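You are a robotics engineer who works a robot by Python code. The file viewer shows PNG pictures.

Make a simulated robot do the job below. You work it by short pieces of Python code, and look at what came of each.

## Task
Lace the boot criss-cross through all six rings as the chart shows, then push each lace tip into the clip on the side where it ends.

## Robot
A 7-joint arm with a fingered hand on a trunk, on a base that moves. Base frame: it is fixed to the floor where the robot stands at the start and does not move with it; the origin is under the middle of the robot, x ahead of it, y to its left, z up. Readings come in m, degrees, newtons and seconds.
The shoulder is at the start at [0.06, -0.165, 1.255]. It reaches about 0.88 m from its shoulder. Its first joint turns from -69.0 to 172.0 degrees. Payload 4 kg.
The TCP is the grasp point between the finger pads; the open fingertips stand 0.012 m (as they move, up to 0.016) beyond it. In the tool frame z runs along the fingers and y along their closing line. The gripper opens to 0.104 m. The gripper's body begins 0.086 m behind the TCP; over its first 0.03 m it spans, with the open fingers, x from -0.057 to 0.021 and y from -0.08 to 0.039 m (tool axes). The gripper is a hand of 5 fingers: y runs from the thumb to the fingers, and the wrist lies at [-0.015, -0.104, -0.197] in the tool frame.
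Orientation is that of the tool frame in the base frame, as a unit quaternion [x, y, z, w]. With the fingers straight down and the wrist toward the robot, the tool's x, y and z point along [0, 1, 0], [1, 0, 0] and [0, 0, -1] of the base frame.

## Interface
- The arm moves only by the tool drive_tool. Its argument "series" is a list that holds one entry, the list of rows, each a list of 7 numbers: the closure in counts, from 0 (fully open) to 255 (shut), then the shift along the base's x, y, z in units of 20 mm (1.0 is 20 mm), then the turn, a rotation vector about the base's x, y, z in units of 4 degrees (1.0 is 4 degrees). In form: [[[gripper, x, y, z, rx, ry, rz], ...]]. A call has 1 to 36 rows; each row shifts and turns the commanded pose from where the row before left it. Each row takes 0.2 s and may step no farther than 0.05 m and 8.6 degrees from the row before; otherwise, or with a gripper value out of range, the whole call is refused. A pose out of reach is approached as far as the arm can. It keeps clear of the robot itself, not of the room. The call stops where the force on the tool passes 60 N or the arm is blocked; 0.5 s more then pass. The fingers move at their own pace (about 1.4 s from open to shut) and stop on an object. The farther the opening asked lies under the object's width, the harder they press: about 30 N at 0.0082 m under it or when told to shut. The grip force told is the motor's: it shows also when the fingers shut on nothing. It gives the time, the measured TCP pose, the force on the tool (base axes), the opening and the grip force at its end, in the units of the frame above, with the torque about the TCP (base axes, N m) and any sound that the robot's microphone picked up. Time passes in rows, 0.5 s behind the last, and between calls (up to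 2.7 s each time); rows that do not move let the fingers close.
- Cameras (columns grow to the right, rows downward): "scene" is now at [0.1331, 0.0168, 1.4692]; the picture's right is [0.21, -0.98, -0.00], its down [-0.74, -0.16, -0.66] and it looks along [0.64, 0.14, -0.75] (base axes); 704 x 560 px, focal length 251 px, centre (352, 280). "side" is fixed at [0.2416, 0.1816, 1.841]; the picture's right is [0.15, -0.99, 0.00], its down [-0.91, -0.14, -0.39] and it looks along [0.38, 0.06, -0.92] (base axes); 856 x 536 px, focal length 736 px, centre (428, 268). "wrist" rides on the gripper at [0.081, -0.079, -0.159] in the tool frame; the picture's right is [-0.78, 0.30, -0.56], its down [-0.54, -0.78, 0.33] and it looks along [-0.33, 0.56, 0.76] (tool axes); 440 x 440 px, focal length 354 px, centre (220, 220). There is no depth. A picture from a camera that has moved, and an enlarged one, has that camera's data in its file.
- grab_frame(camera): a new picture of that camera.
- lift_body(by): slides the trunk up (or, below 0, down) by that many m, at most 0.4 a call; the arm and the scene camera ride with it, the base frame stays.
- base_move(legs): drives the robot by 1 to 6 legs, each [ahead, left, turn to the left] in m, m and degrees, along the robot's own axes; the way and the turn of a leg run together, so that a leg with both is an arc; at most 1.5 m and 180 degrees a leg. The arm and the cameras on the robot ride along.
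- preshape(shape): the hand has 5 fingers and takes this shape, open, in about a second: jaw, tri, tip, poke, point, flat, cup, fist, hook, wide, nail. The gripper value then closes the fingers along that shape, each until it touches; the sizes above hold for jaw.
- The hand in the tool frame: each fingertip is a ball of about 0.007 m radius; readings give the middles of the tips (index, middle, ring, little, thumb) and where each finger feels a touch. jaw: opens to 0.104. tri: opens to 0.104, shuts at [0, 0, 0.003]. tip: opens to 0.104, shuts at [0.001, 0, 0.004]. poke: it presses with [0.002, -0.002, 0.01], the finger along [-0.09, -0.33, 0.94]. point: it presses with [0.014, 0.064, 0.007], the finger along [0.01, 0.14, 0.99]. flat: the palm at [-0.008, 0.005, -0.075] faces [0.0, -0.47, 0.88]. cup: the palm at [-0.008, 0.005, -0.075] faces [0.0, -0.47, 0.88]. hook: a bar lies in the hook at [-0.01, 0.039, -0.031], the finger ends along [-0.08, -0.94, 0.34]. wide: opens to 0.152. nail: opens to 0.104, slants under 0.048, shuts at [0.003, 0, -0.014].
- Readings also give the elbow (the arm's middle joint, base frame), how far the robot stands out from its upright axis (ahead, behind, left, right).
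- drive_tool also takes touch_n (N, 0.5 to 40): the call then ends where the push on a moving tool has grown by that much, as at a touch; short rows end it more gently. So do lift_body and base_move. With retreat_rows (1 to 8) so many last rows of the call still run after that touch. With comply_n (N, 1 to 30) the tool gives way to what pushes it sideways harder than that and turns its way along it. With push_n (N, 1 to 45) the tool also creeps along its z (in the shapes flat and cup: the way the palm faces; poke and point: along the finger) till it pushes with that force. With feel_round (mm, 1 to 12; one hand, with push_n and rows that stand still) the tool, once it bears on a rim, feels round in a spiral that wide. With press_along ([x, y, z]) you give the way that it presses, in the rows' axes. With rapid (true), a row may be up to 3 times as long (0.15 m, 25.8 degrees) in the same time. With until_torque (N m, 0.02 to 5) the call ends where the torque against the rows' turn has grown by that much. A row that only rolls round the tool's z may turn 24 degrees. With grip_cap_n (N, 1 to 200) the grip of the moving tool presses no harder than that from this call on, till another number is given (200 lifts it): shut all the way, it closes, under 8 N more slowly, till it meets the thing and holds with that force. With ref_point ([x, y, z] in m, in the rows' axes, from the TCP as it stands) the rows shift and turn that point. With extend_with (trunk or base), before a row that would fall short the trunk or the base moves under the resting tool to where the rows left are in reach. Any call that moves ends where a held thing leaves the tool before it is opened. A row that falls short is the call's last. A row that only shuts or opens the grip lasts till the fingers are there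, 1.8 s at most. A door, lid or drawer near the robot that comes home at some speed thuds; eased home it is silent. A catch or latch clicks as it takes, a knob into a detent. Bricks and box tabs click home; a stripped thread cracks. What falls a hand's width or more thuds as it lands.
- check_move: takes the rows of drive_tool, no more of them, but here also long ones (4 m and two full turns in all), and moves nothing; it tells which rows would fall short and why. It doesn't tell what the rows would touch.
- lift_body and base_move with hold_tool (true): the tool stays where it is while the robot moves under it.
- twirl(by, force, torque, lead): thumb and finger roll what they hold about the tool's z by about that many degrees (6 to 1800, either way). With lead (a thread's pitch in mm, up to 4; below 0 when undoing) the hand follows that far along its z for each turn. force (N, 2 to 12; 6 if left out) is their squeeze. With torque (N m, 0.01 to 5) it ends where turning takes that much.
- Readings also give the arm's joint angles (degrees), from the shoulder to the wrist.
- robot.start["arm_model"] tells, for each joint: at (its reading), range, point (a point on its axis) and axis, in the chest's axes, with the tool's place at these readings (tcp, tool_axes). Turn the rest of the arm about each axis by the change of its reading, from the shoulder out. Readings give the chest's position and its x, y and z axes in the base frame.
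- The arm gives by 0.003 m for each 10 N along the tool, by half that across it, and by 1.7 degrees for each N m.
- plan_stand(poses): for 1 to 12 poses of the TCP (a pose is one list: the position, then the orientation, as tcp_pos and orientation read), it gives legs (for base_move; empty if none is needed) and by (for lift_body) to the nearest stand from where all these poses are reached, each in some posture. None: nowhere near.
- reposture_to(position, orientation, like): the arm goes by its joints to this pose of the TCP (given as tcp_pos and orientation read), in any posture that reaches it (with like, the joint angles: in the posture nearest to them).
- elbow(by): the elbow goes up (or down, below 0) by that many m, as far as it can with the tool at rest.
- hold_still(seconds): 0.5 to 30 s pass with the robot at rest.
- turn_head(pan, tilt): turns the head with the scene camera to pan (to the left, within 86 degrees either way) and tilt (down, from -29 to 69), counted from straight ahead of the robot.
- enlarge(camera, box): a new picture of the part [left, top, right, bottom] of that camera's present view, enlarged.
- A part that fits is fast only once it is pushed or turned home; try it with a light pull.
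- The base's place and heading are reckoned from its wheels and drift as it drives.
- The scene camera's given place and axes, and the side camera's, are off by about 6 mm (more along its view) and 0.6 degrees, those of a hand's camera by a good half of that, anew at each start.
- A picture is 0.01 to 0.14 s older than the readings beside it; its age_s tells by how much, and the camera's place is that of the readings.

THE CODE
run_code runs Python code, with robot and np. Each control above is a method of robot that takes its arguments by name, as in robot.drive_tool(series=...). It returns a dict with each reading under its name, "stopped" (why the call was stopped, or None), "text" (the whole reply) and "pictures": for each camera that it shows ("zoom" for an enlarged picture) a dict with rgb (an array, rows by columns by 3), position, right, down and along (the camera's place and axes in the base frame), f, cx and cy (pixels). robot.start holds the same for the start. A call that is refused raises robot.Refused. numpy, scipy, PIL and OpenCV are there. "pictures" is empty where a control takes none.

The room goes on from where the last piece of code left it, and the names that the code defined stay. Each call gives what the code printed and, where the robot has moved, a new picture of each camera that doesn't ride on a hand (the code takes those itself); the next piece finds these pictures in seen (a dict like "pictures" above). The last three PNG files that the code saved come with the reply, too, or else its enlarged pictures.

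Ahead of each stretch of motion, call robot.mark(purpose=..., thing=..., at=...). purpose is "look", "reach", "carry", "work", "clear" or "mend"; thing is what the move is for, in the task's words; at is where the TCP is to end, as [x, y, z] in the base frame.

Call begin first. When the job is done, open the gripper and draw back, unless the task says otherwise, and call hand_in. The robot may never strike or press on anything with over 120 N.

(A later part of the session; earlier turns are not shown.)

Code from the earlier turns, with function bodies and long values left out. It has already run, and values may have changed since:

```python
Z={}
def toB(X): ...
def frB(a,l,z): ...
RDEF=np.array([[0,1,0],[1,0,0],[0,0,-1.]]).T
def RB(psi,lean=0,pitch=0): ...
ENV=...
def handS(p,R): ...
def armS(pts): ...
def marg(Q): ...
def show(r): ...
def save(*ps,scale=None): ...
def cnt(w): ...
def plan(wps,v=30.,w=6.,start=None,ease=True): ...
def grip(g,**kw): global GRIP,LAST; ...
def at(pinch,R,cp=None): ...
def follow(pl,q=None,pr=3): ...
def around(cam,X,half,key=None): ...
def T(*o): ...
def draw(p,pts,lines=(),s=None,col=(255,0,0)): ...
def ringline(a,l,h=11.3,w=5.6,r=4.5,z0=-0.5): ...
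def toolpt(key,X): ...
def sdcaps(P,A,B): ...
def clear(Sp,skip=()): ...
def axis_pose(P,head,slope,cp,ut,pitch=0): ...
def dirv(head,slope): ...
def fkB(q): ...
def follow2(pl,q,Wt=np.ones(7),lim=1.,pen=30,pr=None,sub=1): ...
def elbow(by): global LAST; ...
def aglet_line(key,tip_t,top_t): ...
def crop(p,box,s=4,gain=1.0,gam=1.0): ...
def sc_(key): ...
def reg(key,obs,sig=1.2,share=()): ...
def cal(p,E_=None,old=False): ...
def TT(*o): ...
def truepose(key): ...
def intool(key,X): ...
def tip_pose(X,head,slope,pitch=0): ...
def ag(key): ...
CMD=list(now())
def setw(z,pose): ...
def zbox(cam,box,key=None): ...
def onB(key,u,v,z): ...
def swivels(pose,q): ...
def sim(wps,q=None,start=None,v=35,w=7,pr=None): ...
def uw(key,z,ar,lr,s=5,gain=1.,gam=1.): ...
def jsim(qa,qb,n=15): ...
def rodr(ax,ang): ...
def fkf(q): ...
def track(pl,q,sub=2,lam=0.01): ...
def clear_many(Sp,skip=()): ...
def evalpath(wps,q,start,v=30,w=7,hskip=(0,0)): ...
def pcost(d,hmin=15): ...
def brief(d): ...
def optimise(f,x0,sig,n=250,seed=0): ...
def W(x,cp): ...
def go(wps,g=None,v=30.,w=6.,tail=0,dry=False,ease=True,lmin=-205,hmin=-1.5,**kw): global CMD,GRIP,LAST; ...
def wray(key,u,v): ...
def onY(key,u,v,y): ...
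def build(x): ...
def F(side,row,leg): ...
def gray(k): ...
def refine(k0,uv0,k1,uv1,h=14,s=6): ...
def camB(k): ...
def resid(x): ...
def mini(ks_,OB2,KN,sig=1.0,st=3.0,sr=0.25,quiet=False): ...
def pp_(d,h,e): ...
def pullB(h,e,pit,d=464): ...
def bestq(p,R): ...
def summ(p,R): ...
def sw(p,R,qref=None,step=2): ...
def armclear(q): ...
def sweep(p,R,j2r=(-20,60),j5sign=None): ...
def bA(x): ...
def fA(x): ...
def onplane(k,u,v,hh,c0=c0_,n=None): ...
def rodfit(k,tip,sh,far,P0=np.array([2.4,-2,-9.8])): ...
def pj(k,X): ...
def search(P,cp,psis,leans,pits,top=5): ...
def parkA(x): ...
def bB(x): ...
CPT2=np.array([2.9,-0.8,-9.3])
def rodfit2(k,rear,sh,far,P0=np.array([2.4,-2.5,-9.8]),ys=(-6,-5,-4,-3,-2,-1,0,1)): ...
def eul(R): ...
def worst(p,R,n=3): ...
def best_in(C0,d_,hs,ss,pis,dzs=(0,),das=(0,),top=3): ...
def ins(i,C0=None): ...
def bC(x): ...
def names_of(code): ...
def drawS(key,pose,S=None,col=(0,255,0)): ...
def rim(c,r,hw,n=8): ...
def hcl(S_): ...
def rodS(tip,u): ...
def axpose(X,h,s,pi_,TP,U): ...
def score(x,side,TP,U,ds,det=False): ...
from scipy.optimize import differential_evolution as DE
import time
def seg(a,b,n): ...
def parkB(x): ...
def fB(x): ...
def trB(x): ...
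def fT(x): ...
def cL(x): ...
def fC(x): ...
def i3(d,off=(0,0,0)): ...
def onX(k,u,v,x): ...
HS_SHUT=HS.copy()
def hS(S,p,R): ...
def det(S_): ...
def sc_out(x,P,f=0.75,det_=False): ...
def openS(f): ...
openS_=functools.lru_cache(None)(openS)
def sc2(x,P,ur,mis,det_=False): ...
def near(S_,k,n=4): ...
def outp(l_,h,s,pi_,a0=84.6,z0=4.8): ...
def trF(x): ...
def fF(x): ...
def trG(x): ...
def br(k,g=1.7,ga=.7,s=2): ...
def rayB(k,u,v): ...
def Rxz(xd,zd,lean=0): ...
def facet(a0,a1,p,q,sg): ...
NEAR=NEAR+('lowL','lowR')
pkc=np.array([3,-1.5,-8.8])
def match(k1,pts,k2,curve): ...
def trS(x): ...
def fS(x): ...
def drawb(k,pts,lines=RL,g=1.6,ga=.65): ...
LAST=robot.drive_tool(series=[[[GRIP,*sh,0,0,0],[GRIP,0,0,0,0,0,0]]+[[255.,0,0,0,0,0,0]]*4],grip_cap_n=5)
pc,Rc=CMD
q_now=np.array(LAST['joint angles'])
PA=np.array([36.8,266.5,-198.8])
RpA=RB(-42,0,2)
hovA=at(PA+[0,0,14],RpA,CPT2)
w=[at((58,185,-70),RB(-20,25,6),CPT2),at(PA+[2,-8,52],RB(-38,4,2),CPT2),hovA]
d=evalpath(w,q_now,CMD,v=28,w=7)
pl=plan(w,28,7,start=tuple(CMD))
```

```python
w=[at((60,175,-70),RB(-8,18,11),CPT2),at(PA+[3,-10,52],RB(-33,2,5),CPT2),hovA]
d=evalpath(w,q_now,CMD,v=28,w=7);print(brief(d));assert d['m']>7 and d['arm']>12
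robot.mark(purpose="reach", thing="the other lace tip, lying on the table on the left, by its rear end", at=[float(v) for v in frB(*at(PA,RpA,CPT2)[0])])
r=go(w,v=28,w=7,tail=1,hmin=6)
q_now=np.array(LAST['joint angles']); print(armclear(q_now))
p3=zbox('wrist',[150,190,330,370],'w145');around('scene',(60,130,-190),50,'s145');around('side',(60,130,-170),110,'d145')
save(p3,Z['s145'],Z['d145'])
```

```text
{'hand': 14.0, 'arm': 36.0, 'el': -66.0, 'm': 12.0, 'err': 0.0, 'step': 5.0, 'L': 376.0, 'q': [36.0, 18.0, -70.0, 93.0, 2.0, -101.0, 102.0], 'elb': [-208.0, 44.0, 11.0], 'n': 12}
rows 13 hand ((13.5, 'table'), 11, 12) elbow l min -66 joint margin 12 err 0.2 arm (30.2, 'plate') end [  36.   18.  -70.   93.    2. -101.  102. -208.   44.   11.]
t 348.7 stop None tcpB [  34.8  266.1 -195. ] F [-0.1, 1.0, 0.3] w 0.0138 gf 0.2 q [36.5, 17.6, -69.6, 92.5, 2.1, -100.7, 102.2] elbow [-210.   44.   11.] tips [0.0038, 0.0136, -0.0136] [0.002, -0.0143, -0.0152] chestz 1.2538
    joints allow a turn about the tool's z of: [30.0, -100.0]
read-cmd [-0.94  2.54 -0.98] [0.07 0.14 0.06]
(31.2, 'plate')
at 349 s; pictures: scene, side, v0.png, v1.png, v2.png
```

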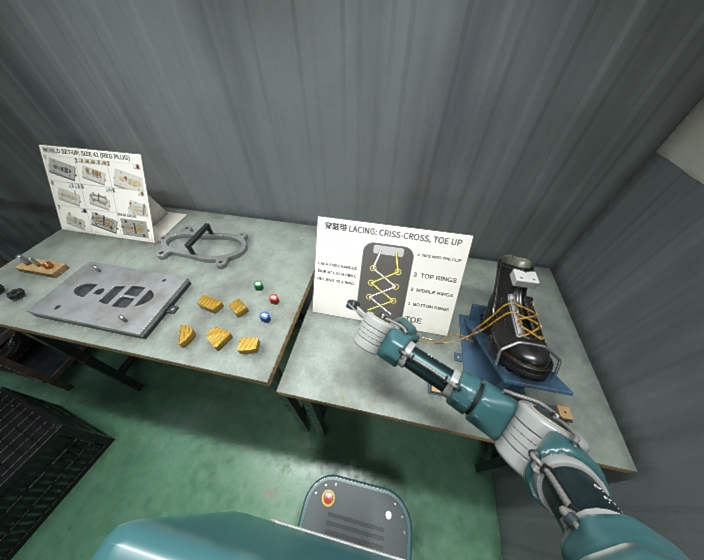

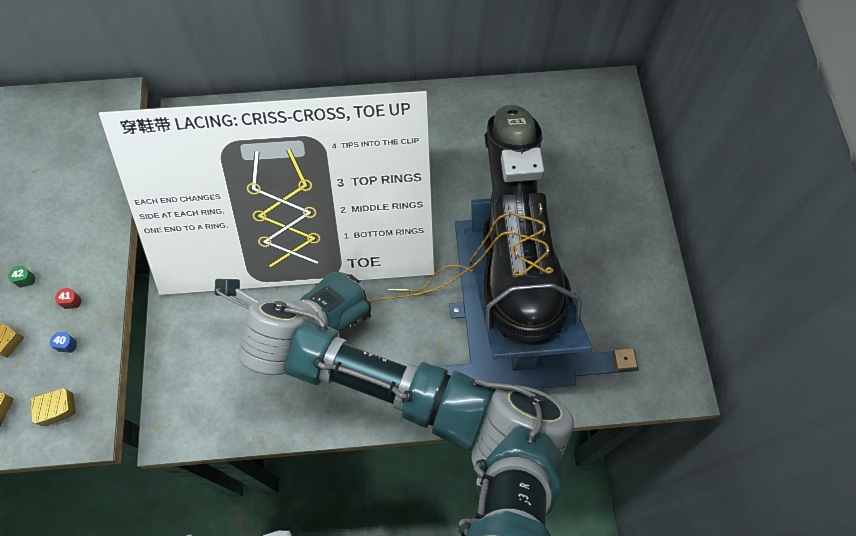

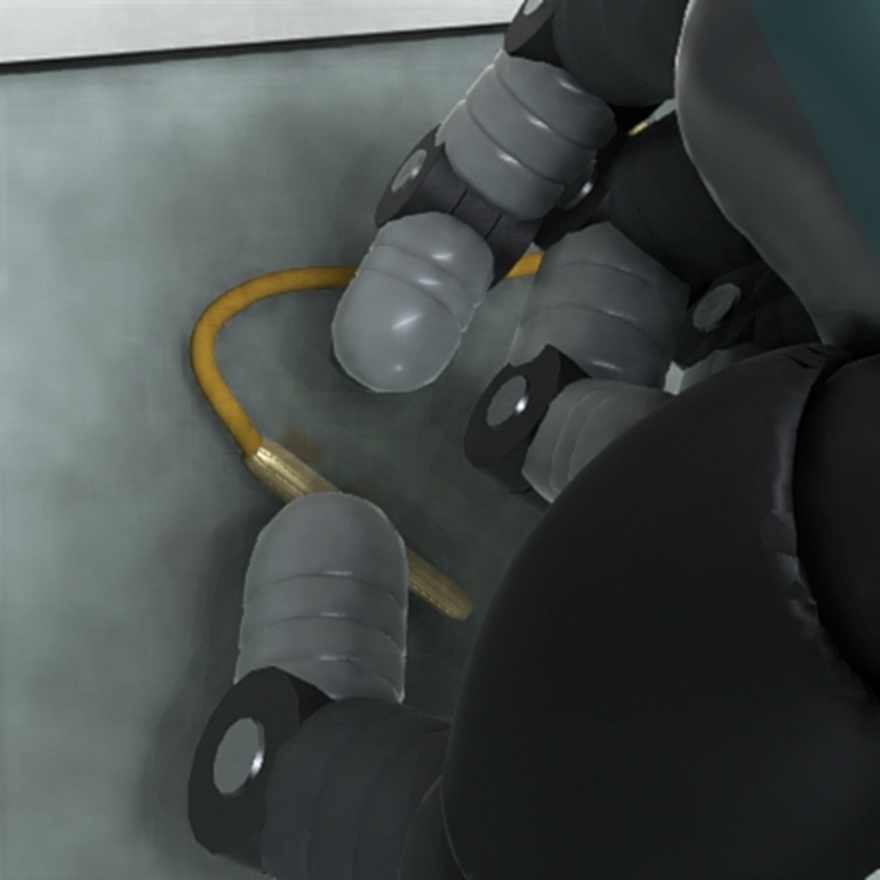

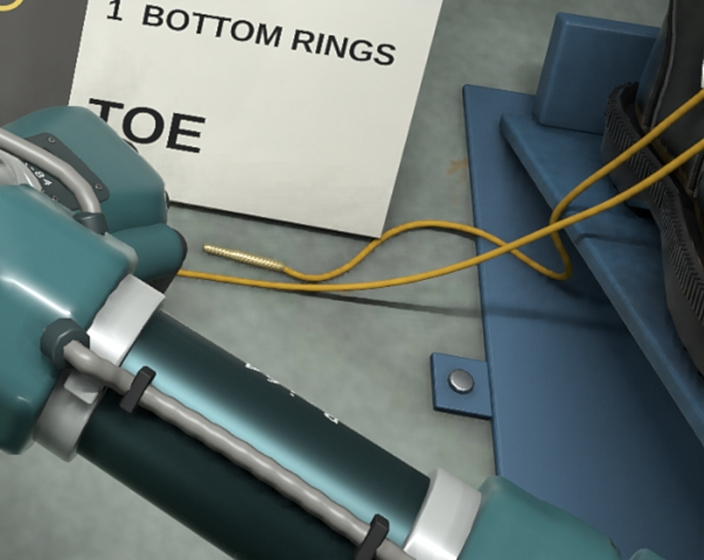

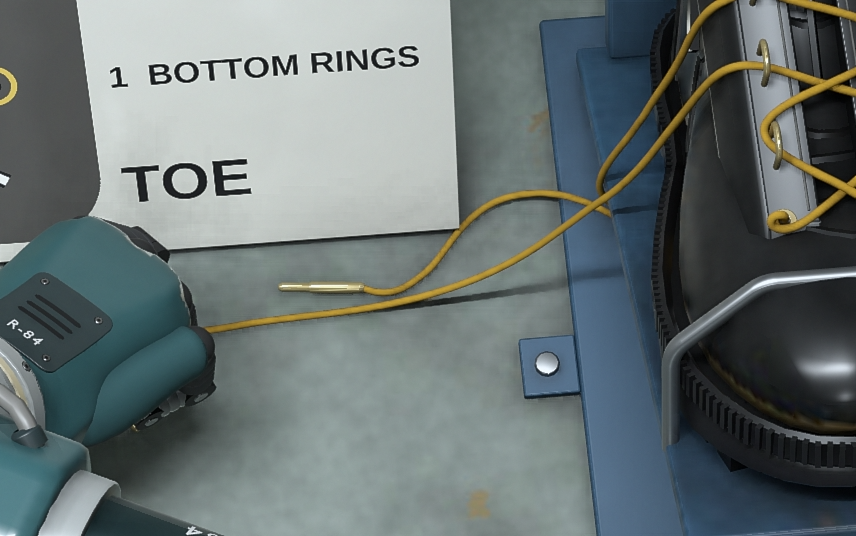

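```python
zc=-200.3
r_=onB('w145',254,452,zc); t_=onB('w145',470,613,zc); u=(t_-r_)/np.linalg.norm(t_-r_)
print(r_,t_,np.linalg.norm(t_-r_),np.degrees(np.arctan2(u[1],u[0])))
P=r_+u*4.0; P[2]=-198.8;print(P)
RpA=RB(-43,0,2)
r=go([at(P+[0,0,4],RpA,CPT2),at(P+[0,0,-5.5],RpA,CPT2)],v=2.2,w=2,hmin=-7,touch_n=2,ease=False)
p3=zbox('wrist',[150,190,330,370],'w146')
save(p3)
```

```text
[  41.2  265.1 -200.3] [  15.3  241.6 -200.3] 34.97227473299387 -137.78141366927514
[  38.2377  262.4122 -198.8   ]
rows 10 hand ((-6.0, 'table'), 9, 10) elbow l min 44 joint margin 15 err 0.0 arm (31.0, 'plate') end [  35.   17.  -70.   90.    1.  -98.  104. -212.   46.    7.]
t 351.2 stop stopped in row 10: the force on the tool changed by as much as was asked; the commanded pose now lies on the row's line, as far along as the tool got tcpB [  37.1  260.6 -209.6] F [-0.4, -0.2, 1.3] w 0.0139 gf 0.1 q [35.6, 17.4, -69.3, 90.2, 1.5, -98.8, 102.8] elbow [-212.   47.    4.] tips [0.0038, 0.0136, -0.0136] [0.002, -0.0143, -0.0152] chestz 1.2538
    touch: [[0.0067, 0.0101, -0.0071], -, -, -, [0.002, -0.0153, -0.0071]]
    joints allow a turn about the tool's z of: [40.0, -100.0]
    stopped in row 10: the force on the tool changed by as much as was asked; the commanded pose now lies on the row's line, as far along as the tool got
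read-cmd [-0.02  1.07  3.92] [0.27 0.31 0.29]
CMD reset to reading
at 351 s; pictures: scene, side, v0.png
```

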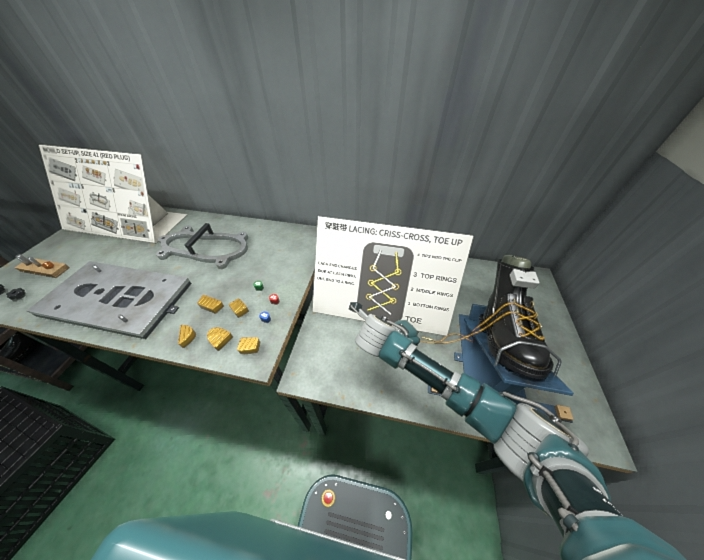

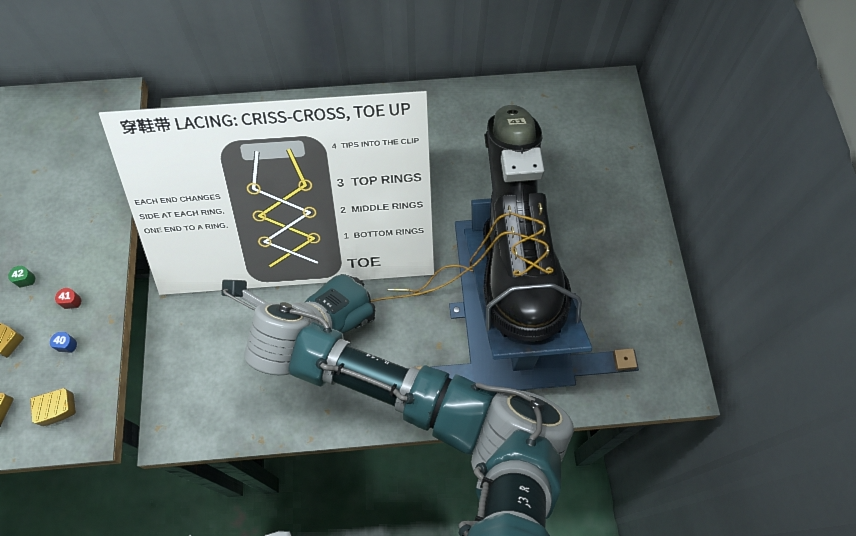

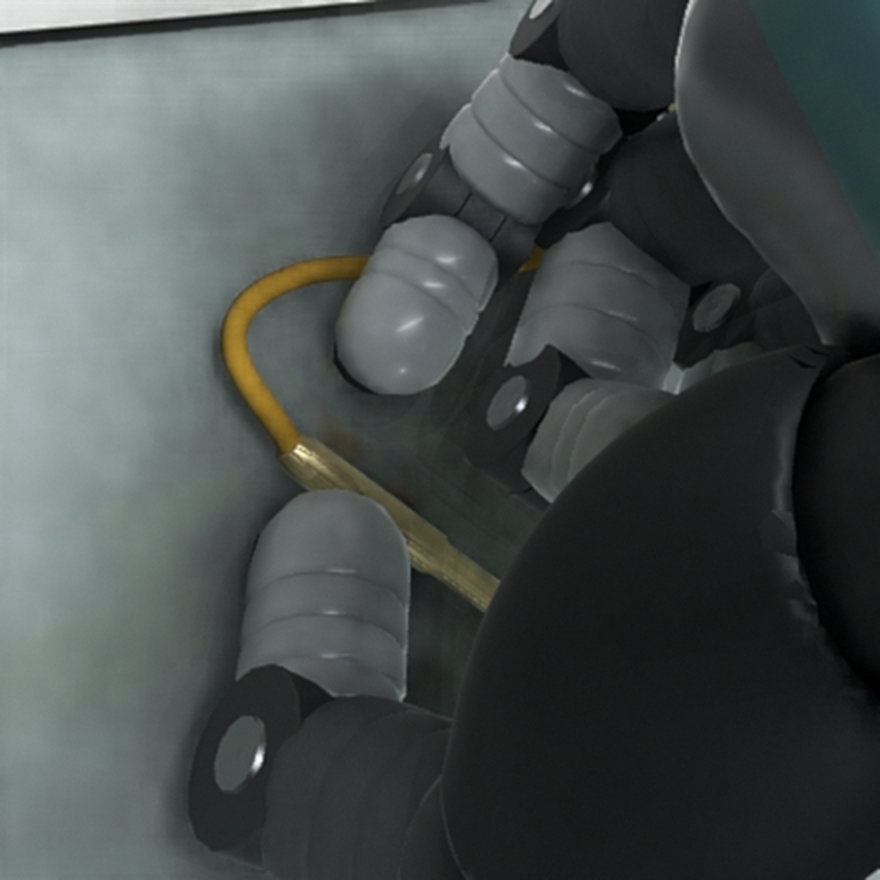

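```python
nz=CMD[1].T@np.array([0,0,1.]); c0_=np.array([6.7,10.1,-7.1])
r_=onplane('w146',292,452,2.15,c0_,nz); s_=onplane('w146',437,556,2.15,c0_,nz); print(r_,s_,np.linalg.norm(r_-s_))
n79=Z['w79']['tool'][1].T@np.array([0,0,1.]);print(onplane('w79',308,436,2.15,np.array([7.3,10.5,-7.0]),n79))
```

```text
[ 7.9814 -2.434  -9.5996] [-13.1813  -4.047   -9.6394] 21.224127374144217
[ 6.7274  0.2782 -9.4168]
at 351 s; pictures: none, as the robot has not moved
```

```python
Pn=CMD[0]+CMD[1]@CPT2
Rq=RB(-43,-1.5,2.3)
r=go([at(Pn+CMD[1][:,0]*1.3,Rq,CPT2)],v=2,w=2,tail=2,hmin=-8,push_n=3,ease=False)
r=robot.drive_tool(series=[[[255,0,0,0,0,0,0]]*4],grip_cap_n=5,push_n=3); LAST=r;GRIP=255; show(r);HS=HS_SHUT
p4=zbox('wrist',[170,210,330,370],'w147')
save(p4)
```

```text
rows 3 hand ((-2.1, 'table'), 0, 1) elbow l min 45 joint margin 17 err 0.0 arm (33.4, 'plate') end [  35.   18.  -69.   91.    0.  -98.  104. -214.   45.    6.]
t 351.9 stop None tcpB [  37.7  260.6 -208.7] F [-1.8, 0.3, 4.3] w 0.0138 gf 0.1 q [35.2, 17.5, -69.4, 90.5, 0.3, -98.3, 104.0] elbow [-213.   49.    5.] tips [0.0038, 0.0136, -0.0136] [0.002, -0.0131, -0.0146] chestz 1.254
    mean force: [-1.23, -0.7, 3.73]
    touch: [-, -, -, -, [0.0009, -0.0152, -0.0066]]
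    joints allow a turn about the tool's z of: [60.0, -100.0]
read-cmd [-0.49 -1.02  0.96] [-0.31  0.08 -0.16]
CMD reset to reading
t 353.4 stop None tcpB [  38.5  259.8 -209.6] F [0.8, -0.5, 3.0] w 0.0 gf 5.5 q [35.2, 17.5, -69.4, 90.4, 0.2, -98.3, 104.1] elbow [-213.   49.    5.] tips [0.0041, 0.0053, -0.0138] [0.0026, -0.0104, -0.0146] chestz 1.2541
    mean force: [0.33, -0.31, 2.35]
    touch: [[0.0027, 0.0012, -0.0097], -, -, -, [0.0017, -0.0048, -0.0096]]
    joints allow a turn about the tool's z of: [60.0, -100.0]
at 353 s; pictures: scene, side, v0.png
```

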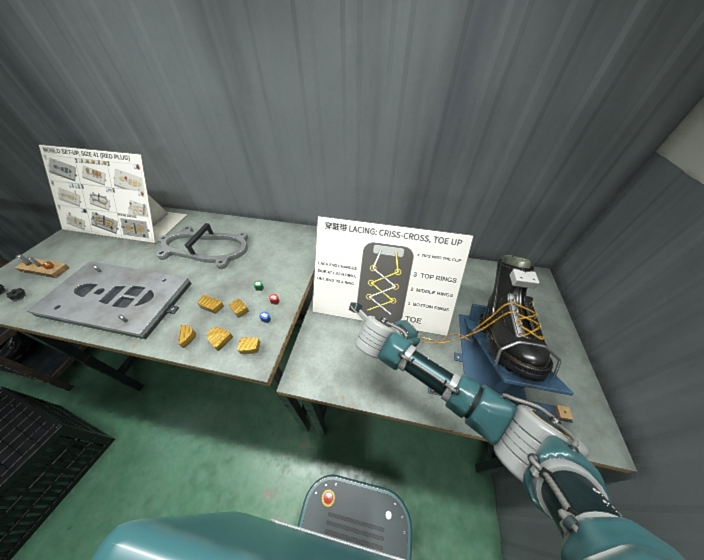

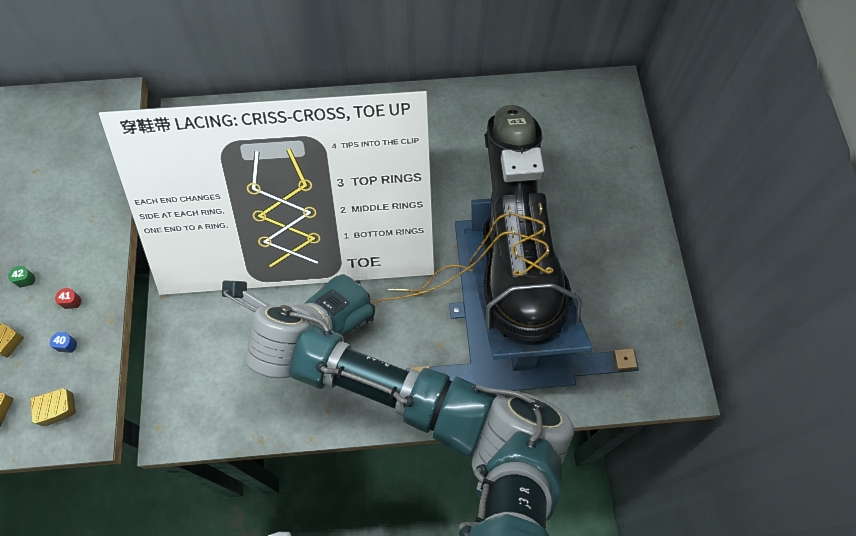

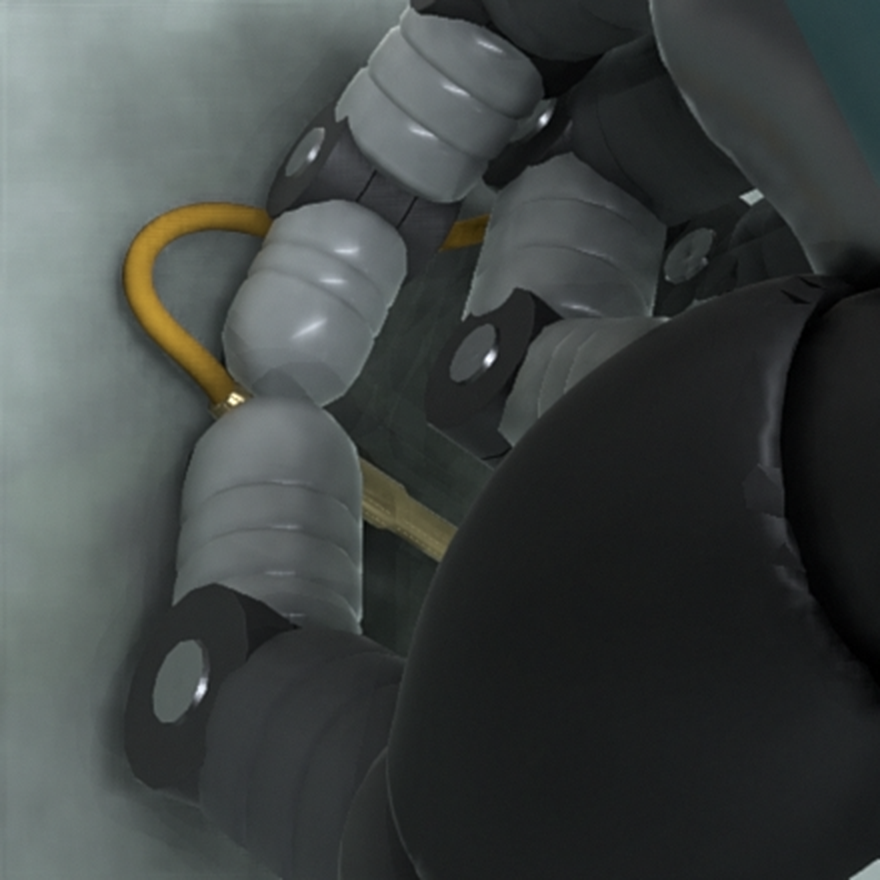

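```python
robot.mark(purpose="carry", thing="lace tip to the right top ring", at=[float(v) for v in frB(88,18,25)])
CMD[0]=toB(np.array(LAST['tcp_pos']))+np.array([0.3,-0.7,-1.0])
pc,Rc=CMD
r=go([(pc+np.array([-4,-3,26.]),Rc)],v=9,w=3,hmin=-8)
p4=zbox('wrist',[190,250,290,350],'w148')
save(br('w148',1.2,.8))
```

```text
rows 5 hand ((0.1, 'table'), 0, 5) elbow l min 36 joint margin 13 err 0.0 arm (32.8, 'plate') end [  36.   19.  -68.   95.    1. -102.  103. -212.   36.   11.]
t 355.0 stop None tcpB [  34.4  259.4 -183.9] F [-0.6, 0.3, 0.2] w 0.0 gf 4.8 q [35.7, 18.6, -68.1, 95.2, 0.9, -102.2, 102.7] elbow [-213.   40.   10.] tips [0.0044, 0.0034, -0.0138] [0.0026, -0.0104, -0.0146] chestz 1.2541
    touch: [[0.0022, 0.0003, -0.0091], -, -, -, [0.0014, -0.0051, -0.0106]]
    joints allow a turn about the tool's z of: [30.0, -110.0]
read-cmd [-0.42  3.3   0.7 ] [ 0.11  0.03 -0.15]
at 355 s; pictures: scene, side, v0.png
```

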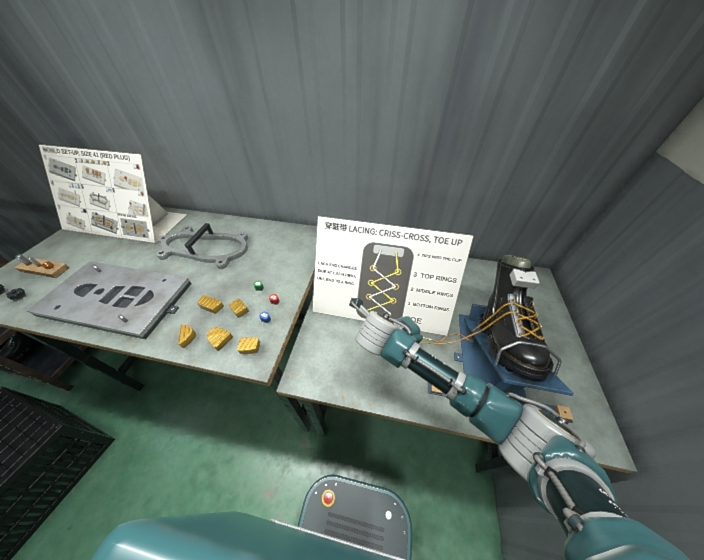

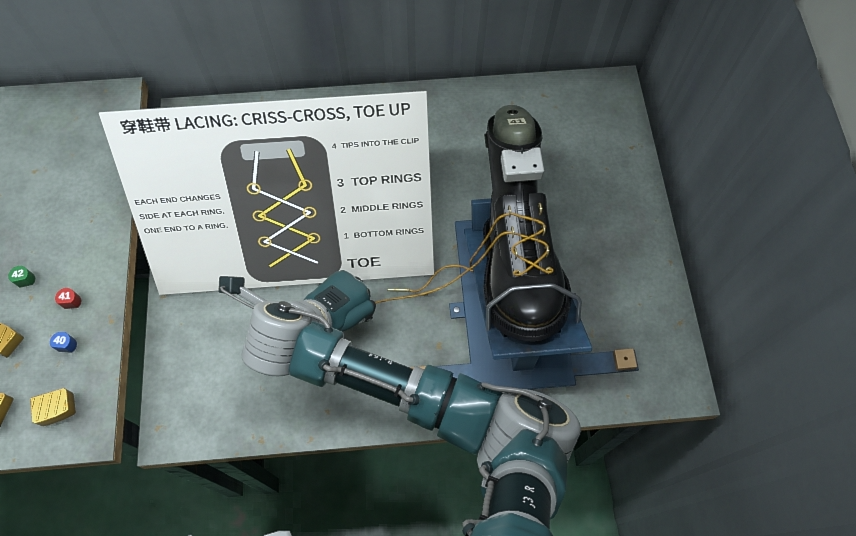

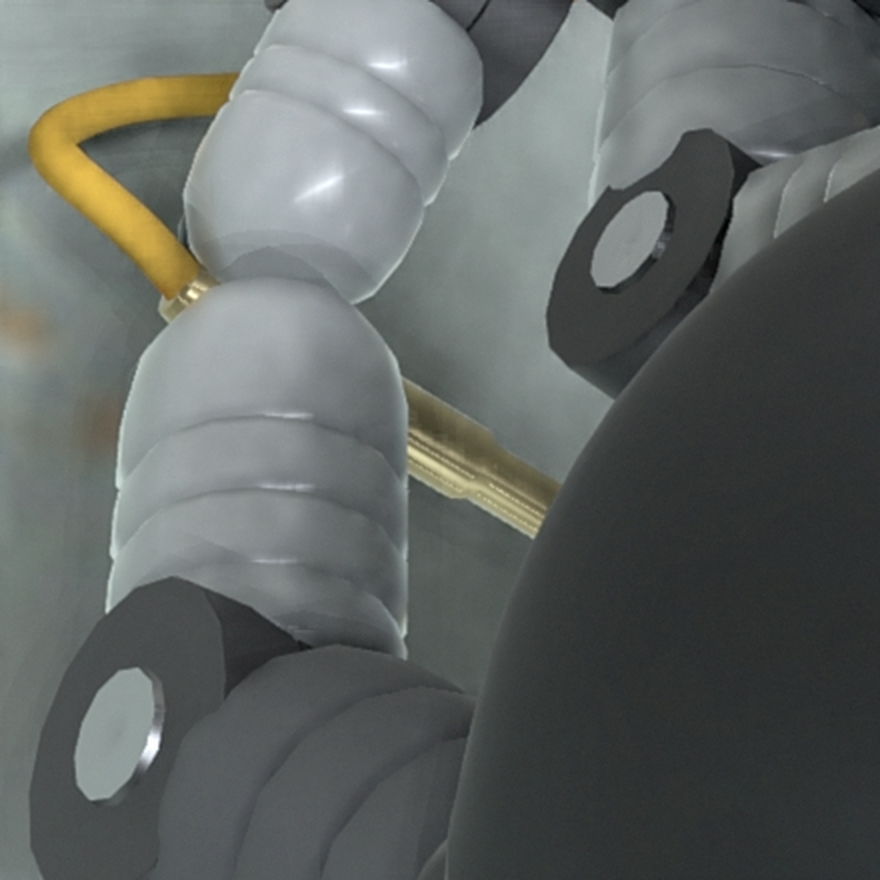

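```python
rodfit2('w148',(182,295),(475,463),(548,508))
pk=np.array([2.3,-2.6,-10.]);TIPt=np.array([-26.8,-3.5,-15.]);UT=(TIPt-pk)/np.linalg.norm(TIPt-pk)
NEAR_ALL=NEAR;NEAR=('clip','flapL','flapR','rampL','rampR','sideR','rsideR','shaft')
def sc3(x,h,d,det_=False):
    s,pi_,dz,da=x;u=dirv(h,s);X=np.array([85+da,-20,5+dz])+d*u;p,R=tip_pose(X,h,s,pi_);a=handS(p,R);b=rodS(X,u)
    if det_: return det(a),det(b)
    return -min(hcl(a),1.5*hcl(b))
t0=time.time()
for h in (-75,-85,-95):
    for d in (0,9,18):
        so=DE(sc3,[(5,40),(5,42),(-1.5,2.5),(-1.5,1.5)],args=(h,d),seed=1,popsize=6,maxiter=22,tol=0.03,polish=False)
        print(h,d,np.round(so.x,1),round(-so.fun,1),{k:v for k,v in sc3(so.x,h,d,True)[0].items() if v<3})
print(time.time()-t0)
```

```text
y -6 sh [-10.6  -6.  -17.7] u [-0.835 -0.216 -0.507] rear [ 6.2 -1.6 -7.4] rear-sh 20.16 tip [-21.5  -8.8 -24.2]
y -5 sh [-11.9  -5.  -15.6] u [-0.914 -0.151 -0.375] rear [ 6.5 -2.  -8.1] rear-sh 20.16 tip [-23.8  -7.  -20.5]
y -4 sh [-13.2  -4.  -13.6] u [-0.967 -0.085 -0.239] rear [ 6.8 -2.2 -8.7] rear-sh 20.71 tip [-25.8  -5.1 -16.7]
y -3 sh [-14.6  -3.  -11.6] u [-0.994 -0.022 -0.108] rear [ 7.1 -2.5 -9.2] rear-sh 21.76 tip [-27.5  -3.3 -13. ]
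y -2 sh [-15.9  -2.   -9.5] u [-0.999  0.034  0.01 ] rear [ 7.4 -2.8 -9.8] rear-sh 23.22 tip [-28.8  -1.6  -9.4]
y -1 sh [-17.2  -1.   -7.5] u [-0.99   0.082  0.112] rear [  7.6  -3.1 -10.3] rear-sh 25.02 tip [-30.    0.1  -6.1]
y 0 sh [-18.5   0.   -5.5] u [-0.973  0.123  0.198] rear [  7.9  -3.3 -10.9] rear-sh 27.09 tip [-31.1   1.6  -2.9]
y 1 sh [-19.8   1.   -3.5] u [-0.951  0.156  0.269] rear [  8.1  -3.6 -11.4] rear-sh 29.35 tip [-32.1   3.    0. ]
P [ 2.3972 -2.6291 -9.7382]
-75 0 [26.9 26.3  0.8 -0.3] 3.1 {}
-75 9 [39.6 36.9  2.5 -1.1] -2.2 {'flapR': 2.0, 'rings': -2.2}
-75 18 [34.5 37.9  2.4  0.6] -5.8 {'flapR': -5.0, 'sideR': -2.2, 'rings': -5.8}
-85 0 [26.  26.7  1.  -0.7] 3.1 {}
-85 9 [31.6 26.   2.3 -1.3] 0.9 {'clip': 1.0, 'rings': 0.9}
-85 18 [ 6.3 26.3  2.5 -0.2] -5.2 {'clip': -0.2, 'flapR': -0.9, 'sideR': 0.7, 'rings': -5.2}
-95 0 [35.1 31.5 -0.8 -0.1] 4.5 {}
-95 9 [16.5 27.3  1.9 -1.4] 2.0 {'clip': 2.0, 'flapR': 2.0, 'rings': 2.0}
-95 18 [ 6.  24.7  2.5 -1.2] -1.1 {'clip': -1.1, 'flapR': 0.0, 'rings': -1.1}
10.08722710609436
at 355 s; pictures: none, as the robot has not moved
```

```python
import linecache, re
names=['go','plan','track','evalpath','brief','pcost','optimise','W','pp_','sweep','summ','armclear','clear','worst','hcl','det','rodS','score','sc2','handS','hS','openS_','tip_pose','axis_pose','at','RB','eul','Rxz','dirv','grip','elbow','cnt','show']
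names=['zbox','around','save','br','draw','drawb','drawS','uw','reg','F','TT','match','rayB','onB','onX','onplane','rodfit','rodfit2','truepose','intool','cal','proj','outp','parkB','trB']
for k,v in ENV.items(): print(k,[np.round(x,2).tolist() if hasattr(x,'shape') else x for x in v])
a=around('side',np.array([70,0,0.]),70,'d149');b=around('side',(60,90,-100),190,'d149b');c=around('scene',(70,0,0),40,'s149')
save(a,b,c)
```

```text
table [[145, 590, -217], [309, 865, 16], None]
wall [[0.0, -378.07, 0.0], [2946.0, 98.2, 2946.0], None]
plate [[34.37, 0.0, -99.18], [153.19, 61.87, 4.91], [[0.87, 0.0, 0.48], [0.0, 1.0, 0.0], [-0.48, 0.0, 0.87]]]
toe [[-45, 0, -25], [35, 55, 25], None]
shaft [[181.67, 0.0, -24.55], [54.01, 41.24, 78.56], None]
clip [[133.5, 0.0, 36.7], [17.5, 24.3, 10.8], None]
chart [[163.01, 324.06, -63.83], [2.95, 209.17, 151.23], [[0.86, 0.0, 0.51], [0.0, 1.0, 0.0], [-0.51, 0.0, 0.86]]]
blkL [[-74.63, 150.25, -191.49], [14.73, 14.73, 8.84], None]
blkR [[-74.63, -150.25, -191.49], [14.73, 14.73, 8.84], None]
post [[-58.92, 0.0, -117.84], [15.71, 15.71, 78.56], None]
arms [[-74.0, 0.0, -198.5], [16.0, 171.0, 2.5], None]
base [[60.0, 0.0, -198.5], [163.0, 75.0, 2.5], None]
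flapL [[48.0, 16.8, -5.4], [54.0, 8.4, 5.0], None]
flapR [[48.0, -16.8, -5.4], [54.0, 8.4, 5.0], None]
boot [[45, 0, -58], [65, 33, 34], None]
bar [[-21, 0, 1], [3, 31, 3], None]
rampL [[102.04, 16.75, 1.34], [7.05, 8.4, 3.0], [[0.84, -0.0, -0.55], [0.0, 1.0, -0.0], [0.55, 0.0, 0.84]]]
rampR [[102.04, -16.75, 1.34], [7.05, 8.4, 3.0], [[0.84, -0.0, -0.55], [0.0, 1.0, -0.0], [0.55, 0.0, 0.84]]]
sideL [[51.0, 26.11, -4.61], [44.0, 4.28, 2.0], [[1.0, -0.0, 0.0], [0.0, 0.61, 0.79], [-0.0, -0.79, 0.61]]]
rsideL [[103.0, 26.11, 0.89], [4.0, 4.28, 2.0], [[1.0, -0.0, 0.0], [0.0, 0.61, 0.79], [-0.0, -0.79, 0.61]]]
sideR [[51.0, -26.11, -4.61], [44.0, 4.28, 2.0], [[1.0, 0.0, 0.0], [0.0, 0.61, -0.79], [0.0, 0.79, 0.61]]]
rsideR [[103.0, -26.11, 0.89], [4.0, 4.28, 2.0], [[1.0, 0.0, 0.0], [0.0, 0.61, -0.79], [0.0, 0.79, 0.61]]]
lowL [[62.5, 30.31, -15.32], [32.5, 8.28, 2.0], [[1.0, -0.0, 0.0], [0.0, 0.24, 0.97], [-0.0, -0.97, 0.24]]]
lowR [[62.5, -30.31, -15.32], [32.5, 8.28, 2.0], [[1.0, 0.0, 0.0], [0.0, 0.24, -0.97], [0.0, 0.97, 0.24]]]
at 355 s; pictures: v0.png, v1.png, v2.png
```

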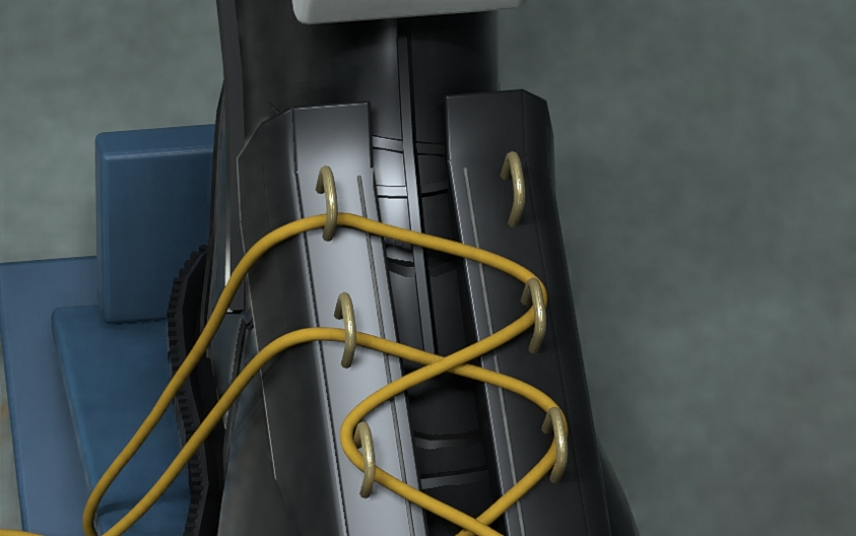

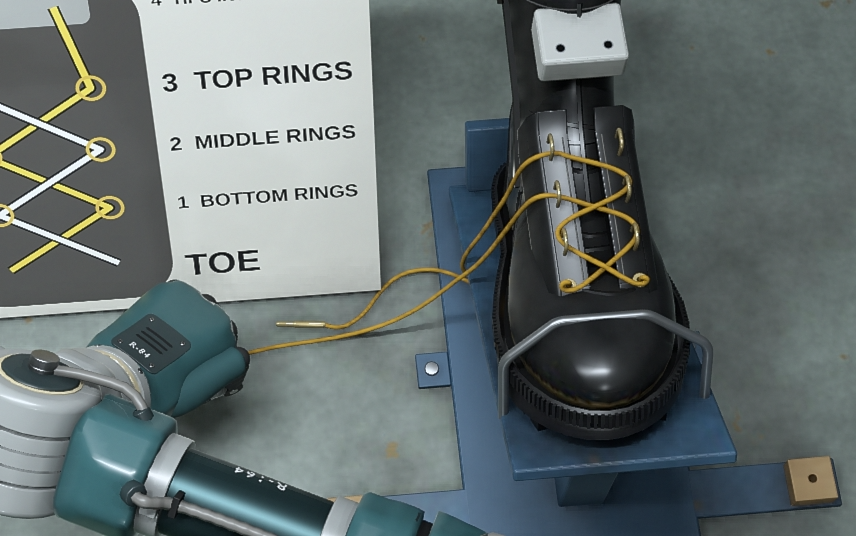

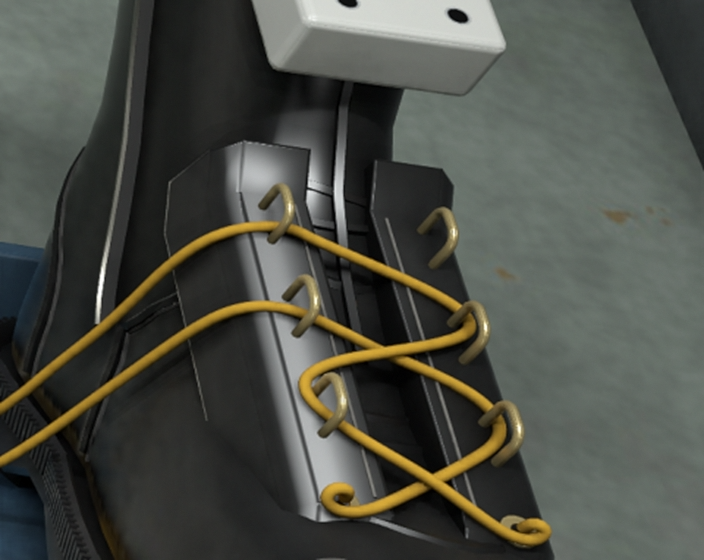

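```python
print(np.round(HS_SHUT,1))
def sc3(x,h,d,det_=False):
    s,pi_,dz,da=x;u=dirv(h,s);X=np.array([85+da,-20,5+dz])+d*u;p,R=tip_pose(X,h,s,pi_);a=handS(p,R);b=rodS(X,u)
    if det_: return det(a),det(b),worst(p,R,4),eul(R)
    return -min(hcl(a),1.5*hcl(b))
t0=time.time()
for h in (-80,-90,-100):
    for d in (13,17):
        so=DE(sc3,[(0,50),(5,50),(-2,3),(-2,2)],args=(h,d),seed=1,popsize=7,maxiter=25,tol=0.02,polish=False)
        print(h,d,np.round(so.x,1),round(-so.fun,1),sc3(so.x,h,d,True))
print(time.time()-t0)
```

```text
[[   3.7    6.   -13.7    6.6]
 [   3.6   10.8  -15.3    6.9]
 [   3.6   15.6  -17.     7.1]
 [   3.5   20.4  -18.6    7.4]
 [   5.    20.4  -18.6    7. ]
 [   2.    20.4  -18.6    7. ]
 [   3.6   23.8  -22.3    7.5]
 [   3.7   27.3  -26.     7.6]
 [   3.8   30.7  -29.8    7.8]
 [   3.9   34.2  -33.5    7.9]
 [   4.    37.6  -37.2    8. ]
 [   5.5   37.6  -37.2    7.6]
 [   2.5   37.6  -37.2    7.6]
 [   4.9   36.2  -44.     8.5]
 [   5.3   34.7  -50.8    8.8]
 [   5.8   33.3  -57.6    9. ]
 [   6.2   31.9  -64.4    9.2]
 [   6.6   30.4  -71.2    9.5]
 [   7.    29.   -78.     9.7]
 [   2.6   -9.4  -14.3    7.2]
 [   2.1  -15.   -16.8    7.4]
 [   1.6  -20.7  -19.2    7.7]
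 [   1.1  -26.4  -21.7    8. ]
 [   0.6  -32.   -24.1    8.2]
 [   2.   -32.   -24.1    7.8]
 [  -1.   -32.   -24.1    7.8]
 [   0.2  -35.   -31.3    8.9]
 [  -0.2  -38.   -38.6    9.2]
 [  -0.6  -41.   -45.8    9.6]
 [  -1.   -44.   -53.    10. ]
 [   0.   -48.   -50.    13. ]
 [   0.   -45.3  -63.3   14.7]
 [   0.   -42.7  -76.7   16.3]
 [   0.   -40.   -90.    18. ]
 [ -10.4   26.6  -34.     8.3]
 [ -10.    19.9  -34.8    8.1]
 [  -9.7   13.2  -35.5    8. ]
 [  -9.4    6.4  -36.2    7.8]
 [  -9.    -0.3  -37.     7.6]
 [ -10.8   25.2  -44.     8.6]
 [ -11.2   23.8  -54.     8.9]
 [ -11.6   22.4  -64.     9.2]
 [ -12.    21.   -74.     9.5]
 [ -27.    25.   -37.     9. ]
 [ -26.7   16.7  -38.7    8.8]
 [ -26.3    8.3  -40.3    8.7]
 [ -26.     0.   -42.     8.5]
 [ -27.7   23.3  -50.     9.3]
 [ -28.3   21.7  -63.     9.7]
 [ -29.    20.   -76.    10. ]
 [ -44.    23.   -46.     9.5]
 [ -42.5   12.5  -47.     9. ]
 [ -41.     2.   -48.     8.5]
 [ -44.5   19.   -63.    10.2]
 [ -45.    15.   -80.    11. ]
 [   5.    27.   -80.    14. ]
 [ -13.    27.   -80.    14. ]
 [ -31.    26.   -82.    14. ]
 [ -46.    20.   -88.    14. ]
 [  -2.    -5.   -85.    25. ]
 [ -32.    -5.   -85.    25. ]
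 [  -5.   -30.  -105.    28. ]
 [ -28.   -30.  -105.    28. ]
 [ -15.   -55.  -130.    42. ]
 [ -15.   -71.  -153.    45. ]
 [ -15.  -104.  -197.    55. ]
 [  81.   -79.  -159.    22. ]
 [  88.   -92.  -177.    25. ]
 [  45.   -80.  -160.    20. ]
 [  -3.    25.4  -18.6    1.5]
 [  -3.    23.9  -15.1    1.5]
 [  -3.    20.4  -13.6    1.5]
 [  -3.    16.9  -15.1    1.5]
 [  -3.    15.4  -18.6    1.5]
 [  -3.    16.9  -22.1    1.5]
 [  -3.    20.4  -23.6    1.5]
 [  -3.    23.9  -22.1    1.5]
 [  10.    25.4  -18.6    1.5]
 [  10.    23.9  -15.1    1.5]
 [  10.    20.4  -13.6    1.5]
 [  10.    16.9  -15.1    1.5]
 [  10.    15.4  -18.6    1.5]
 [  10.    16.9  -22.1    1.5]
 [  10.    20.4  -23.6    1.5]
 [  10.    23.9  -22.1    1.5]
 [  -2.4   43.1  -37.2    1.5]
 [  -2.4   41.5  -33.3    1.5]
 [  -2.4   37.6  -31.7    1.5]
 [  -2.4   33.7  -33.3    1.5]
 [  -2.4   32.1  -37.2    1.5]
 [  -2.4   33.7  -41.1    1.5]
 [  -2.4   37.6  -42.7    1.5]
 [  -2.4   41.5  -41.1    1.5]
 [  11.    43.1  -37.2    1.5]
 [  11.    41.5  -33.3    1.5]
 [  11.    37.6  -31.7    1.5]
 [  11.    33.7  -33.3    1.5]
 [  11.    32.1  -37.2    1.5]
 [  11.    33.7  -41.1    1.5]
 [  11.    37.6  -42.7    1.5]
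 [  11.    41.5  -41.1    1.5]
 [  -6.3  -26.   -24.1    1.5]
 [  -6.3  -27.8  -19.9    1.5]
 [  -6.3  -32.   -18.1    1.5]
 [  -6.3  -36.2  -19.9    1.5]
 [  -6.3  -38.   -24.1    1.5]
 [  -6.3  -36.2  -28.3    1.5]
 [  -6.3  -32.   -30.1    1.5]
 [  -6.3  -27.8  -28.3    1.5]
 [   7.5  -26.   -24.1    1.5]
 [   7.5  -27.8  -19.9    1.5]
 [   7.5  -32.   -18.1    1.5]
 [   7.5  -36.2  -19.9    1.5]
 [   7.5  -38.   -24.1    1.5]
 [   7.5  -36.2  -28.3    1.5]
 [   7.5  -32.   -30.1    1.5]
 [   7.5  -27.8  -28.3    1.5]
 [ -17.1   32.1  -34.     1.5]
 [ -17.1   30.5  -30.1    1.5]
 [ -17.1   26.6  -28.5    1.5]
 [ -17.1   22.7  -30.1    1.5]
 [ -17.1   21.1  -34.     1.5]
 [ -17.1   22.7  -37.9    1.5]
 [ -17.1   26.6  -39.5    1.5]
 [ -17.1   30.5  -37.9    1.5]
 [  -3.7   32.1  -34.     1.5]
 [  -3.7   30.5  -30.1    1.5]
 [  -3.7   26.6  -28.5    1.5]
 [  -3.7   22.7  -30.1    1.5]
 [  -3.7   21.1  -34.     1.5]
 [  -3.7   22.7  -37.9    1.5]
 [  -3.7   26.6  -39.5    1.5]
 [  -3.7   30.5  -37.9    1.5]
 [ -15.5    4.7  -37.     1.5]
 [ -15.5    3.2  -33.5    1.5]
 [ -15.5   -0.3  -32.     1.5]
 [ -15.5   -3.8  -33.5    1.5]
 [ -15.5   -5.3  -37.     1.5]
 [ -15.5   -3.8  -40.5    1.5]
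 [ -15.5   -0.3  -42.     1.5]
 [ -15.5    3.2  -40.5    1.5]
 [  -2.5    4.7  -37.     1.5]
 [  -2.5    3.2  -33.5    1.5]
 [  -2.5   -0.3  -32.     1.5]
 [  -2.5   -3.8  -33.5    1.5]
 [  -2.5   -5.3  -37.     1.5]
 [  -2.5   -3.8  -40.5    1.5]
 [  -2.5   -0.3  -42.     1.5]
 [  -2.5    3.2  -40.5    1.5]]
-80 13 [49.5 36.1  2.9 -1.8] -3.0 ({'flapR': 2.5, 'sideR': 3.6, 'rings': -3.0}, {'flapR': -0.3, 'sideR': -0.5, 'rings': -1.1}, [(25, (-3.0, 'rings')), (30, (-3.0, 'rings')), (23, (-2.2, 'rings')), (26, (-2.2, 'rings'))], array([ 22.7, -55.8,  46.1]))
-80 17 [49.9 14.9  3.  -2. ] -2.0 ({'clip': -1.9, 'shaft': 1.5, 'rings': -2.0}, {'flapR': -0.3, 'sideR': -0.5, 'rings': -1.2}, [(22, (-2.0, 'rings')), (8, (-1.9, 'clip')), (23, (-1.2, 'rings')), (25, (-1.2, 'rings'))], array([ 18. , -58.7,  21.2]))
-90 13 [12.  24.4  2.5 -1.9] 0.1 ({'clip': 0.2, 'flapR': 1.4, 'rings': 0.1}, {'sideR': 4.7, 'rings': 0.1}, [(30, (0.1, 'rings')), (10, (0.2, 'clip')), (86, (0.2, 'clip')), (12, (0.3, 'clip'))], array([  5.9, -20.1,  25.9]))
-90 17 [ 0.  24.3  2.8 -0.1] -2.3 ({'clip': -2.2, 'flapR': 0.4, 'sideR': 3.7, 'rings': -2.3}, {'rings': 0.3}, [(25, (-2.3, 'rings')), (26, (-2.3, 'rings')), (10, (-2.2, 'clip')), (12, (-2.0, 'clip'))], array([ 5.6, -8.2, 24.6]))
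-100 13 [30.7 21.9  1.2 -1.3] 1.6 ({'clip': 1.6, 'flapR': 4.0, 'rings': 1.6}, {'flapR': 1.4, 'sideR': 1.1, 'rings': 1.1}, [(9, (1.6, 'clip')), (30, (1.6, 'rings')), (8, (1.8, 'clip')), (11, (2.1, 'clip'))], array([ -3.3, -38.9,  25.5]))
-100 17 [22.7 22.4  2.2 -1.4] 0.7 ({'clip': 0.9, 'flapR': 1.9, 'rings': 0.7}, {'flapR': 3.3, 'sideR': 3.0, 'rings': 0.5}, [(30, (0.7, 'rings')), (108, (0.7, 'rings')), (11, (0.9, 'clip')), (9, (1.1, 'clip'))], array([ -3.8, -30.9,  25.1]))
10.290554523468018
at 355 s; pictures: none, as the robot has not moved
```

```python
print(np.round(CMD[1],2),CMD[0],RDEF)
a=zbox('wrist',[0,0,440,440],'w149');b=around('scene',(40,230,-190),50,'s149b')
save(a,b,Z['d145'])
```

```text
[[ 0.68  0.73  0.05]
 [ 0.73 -0.68 -0.01]
 [ 0.02  0.04 -1.  ]] [  34.8156  256.1176 -184.6477] [[ 0.  1.  0.]
 [ 1.  0.  0.]
 [ 0.  0. -1.]]
at 355 s; pictures: v0.png, v1.png, v2.png
```

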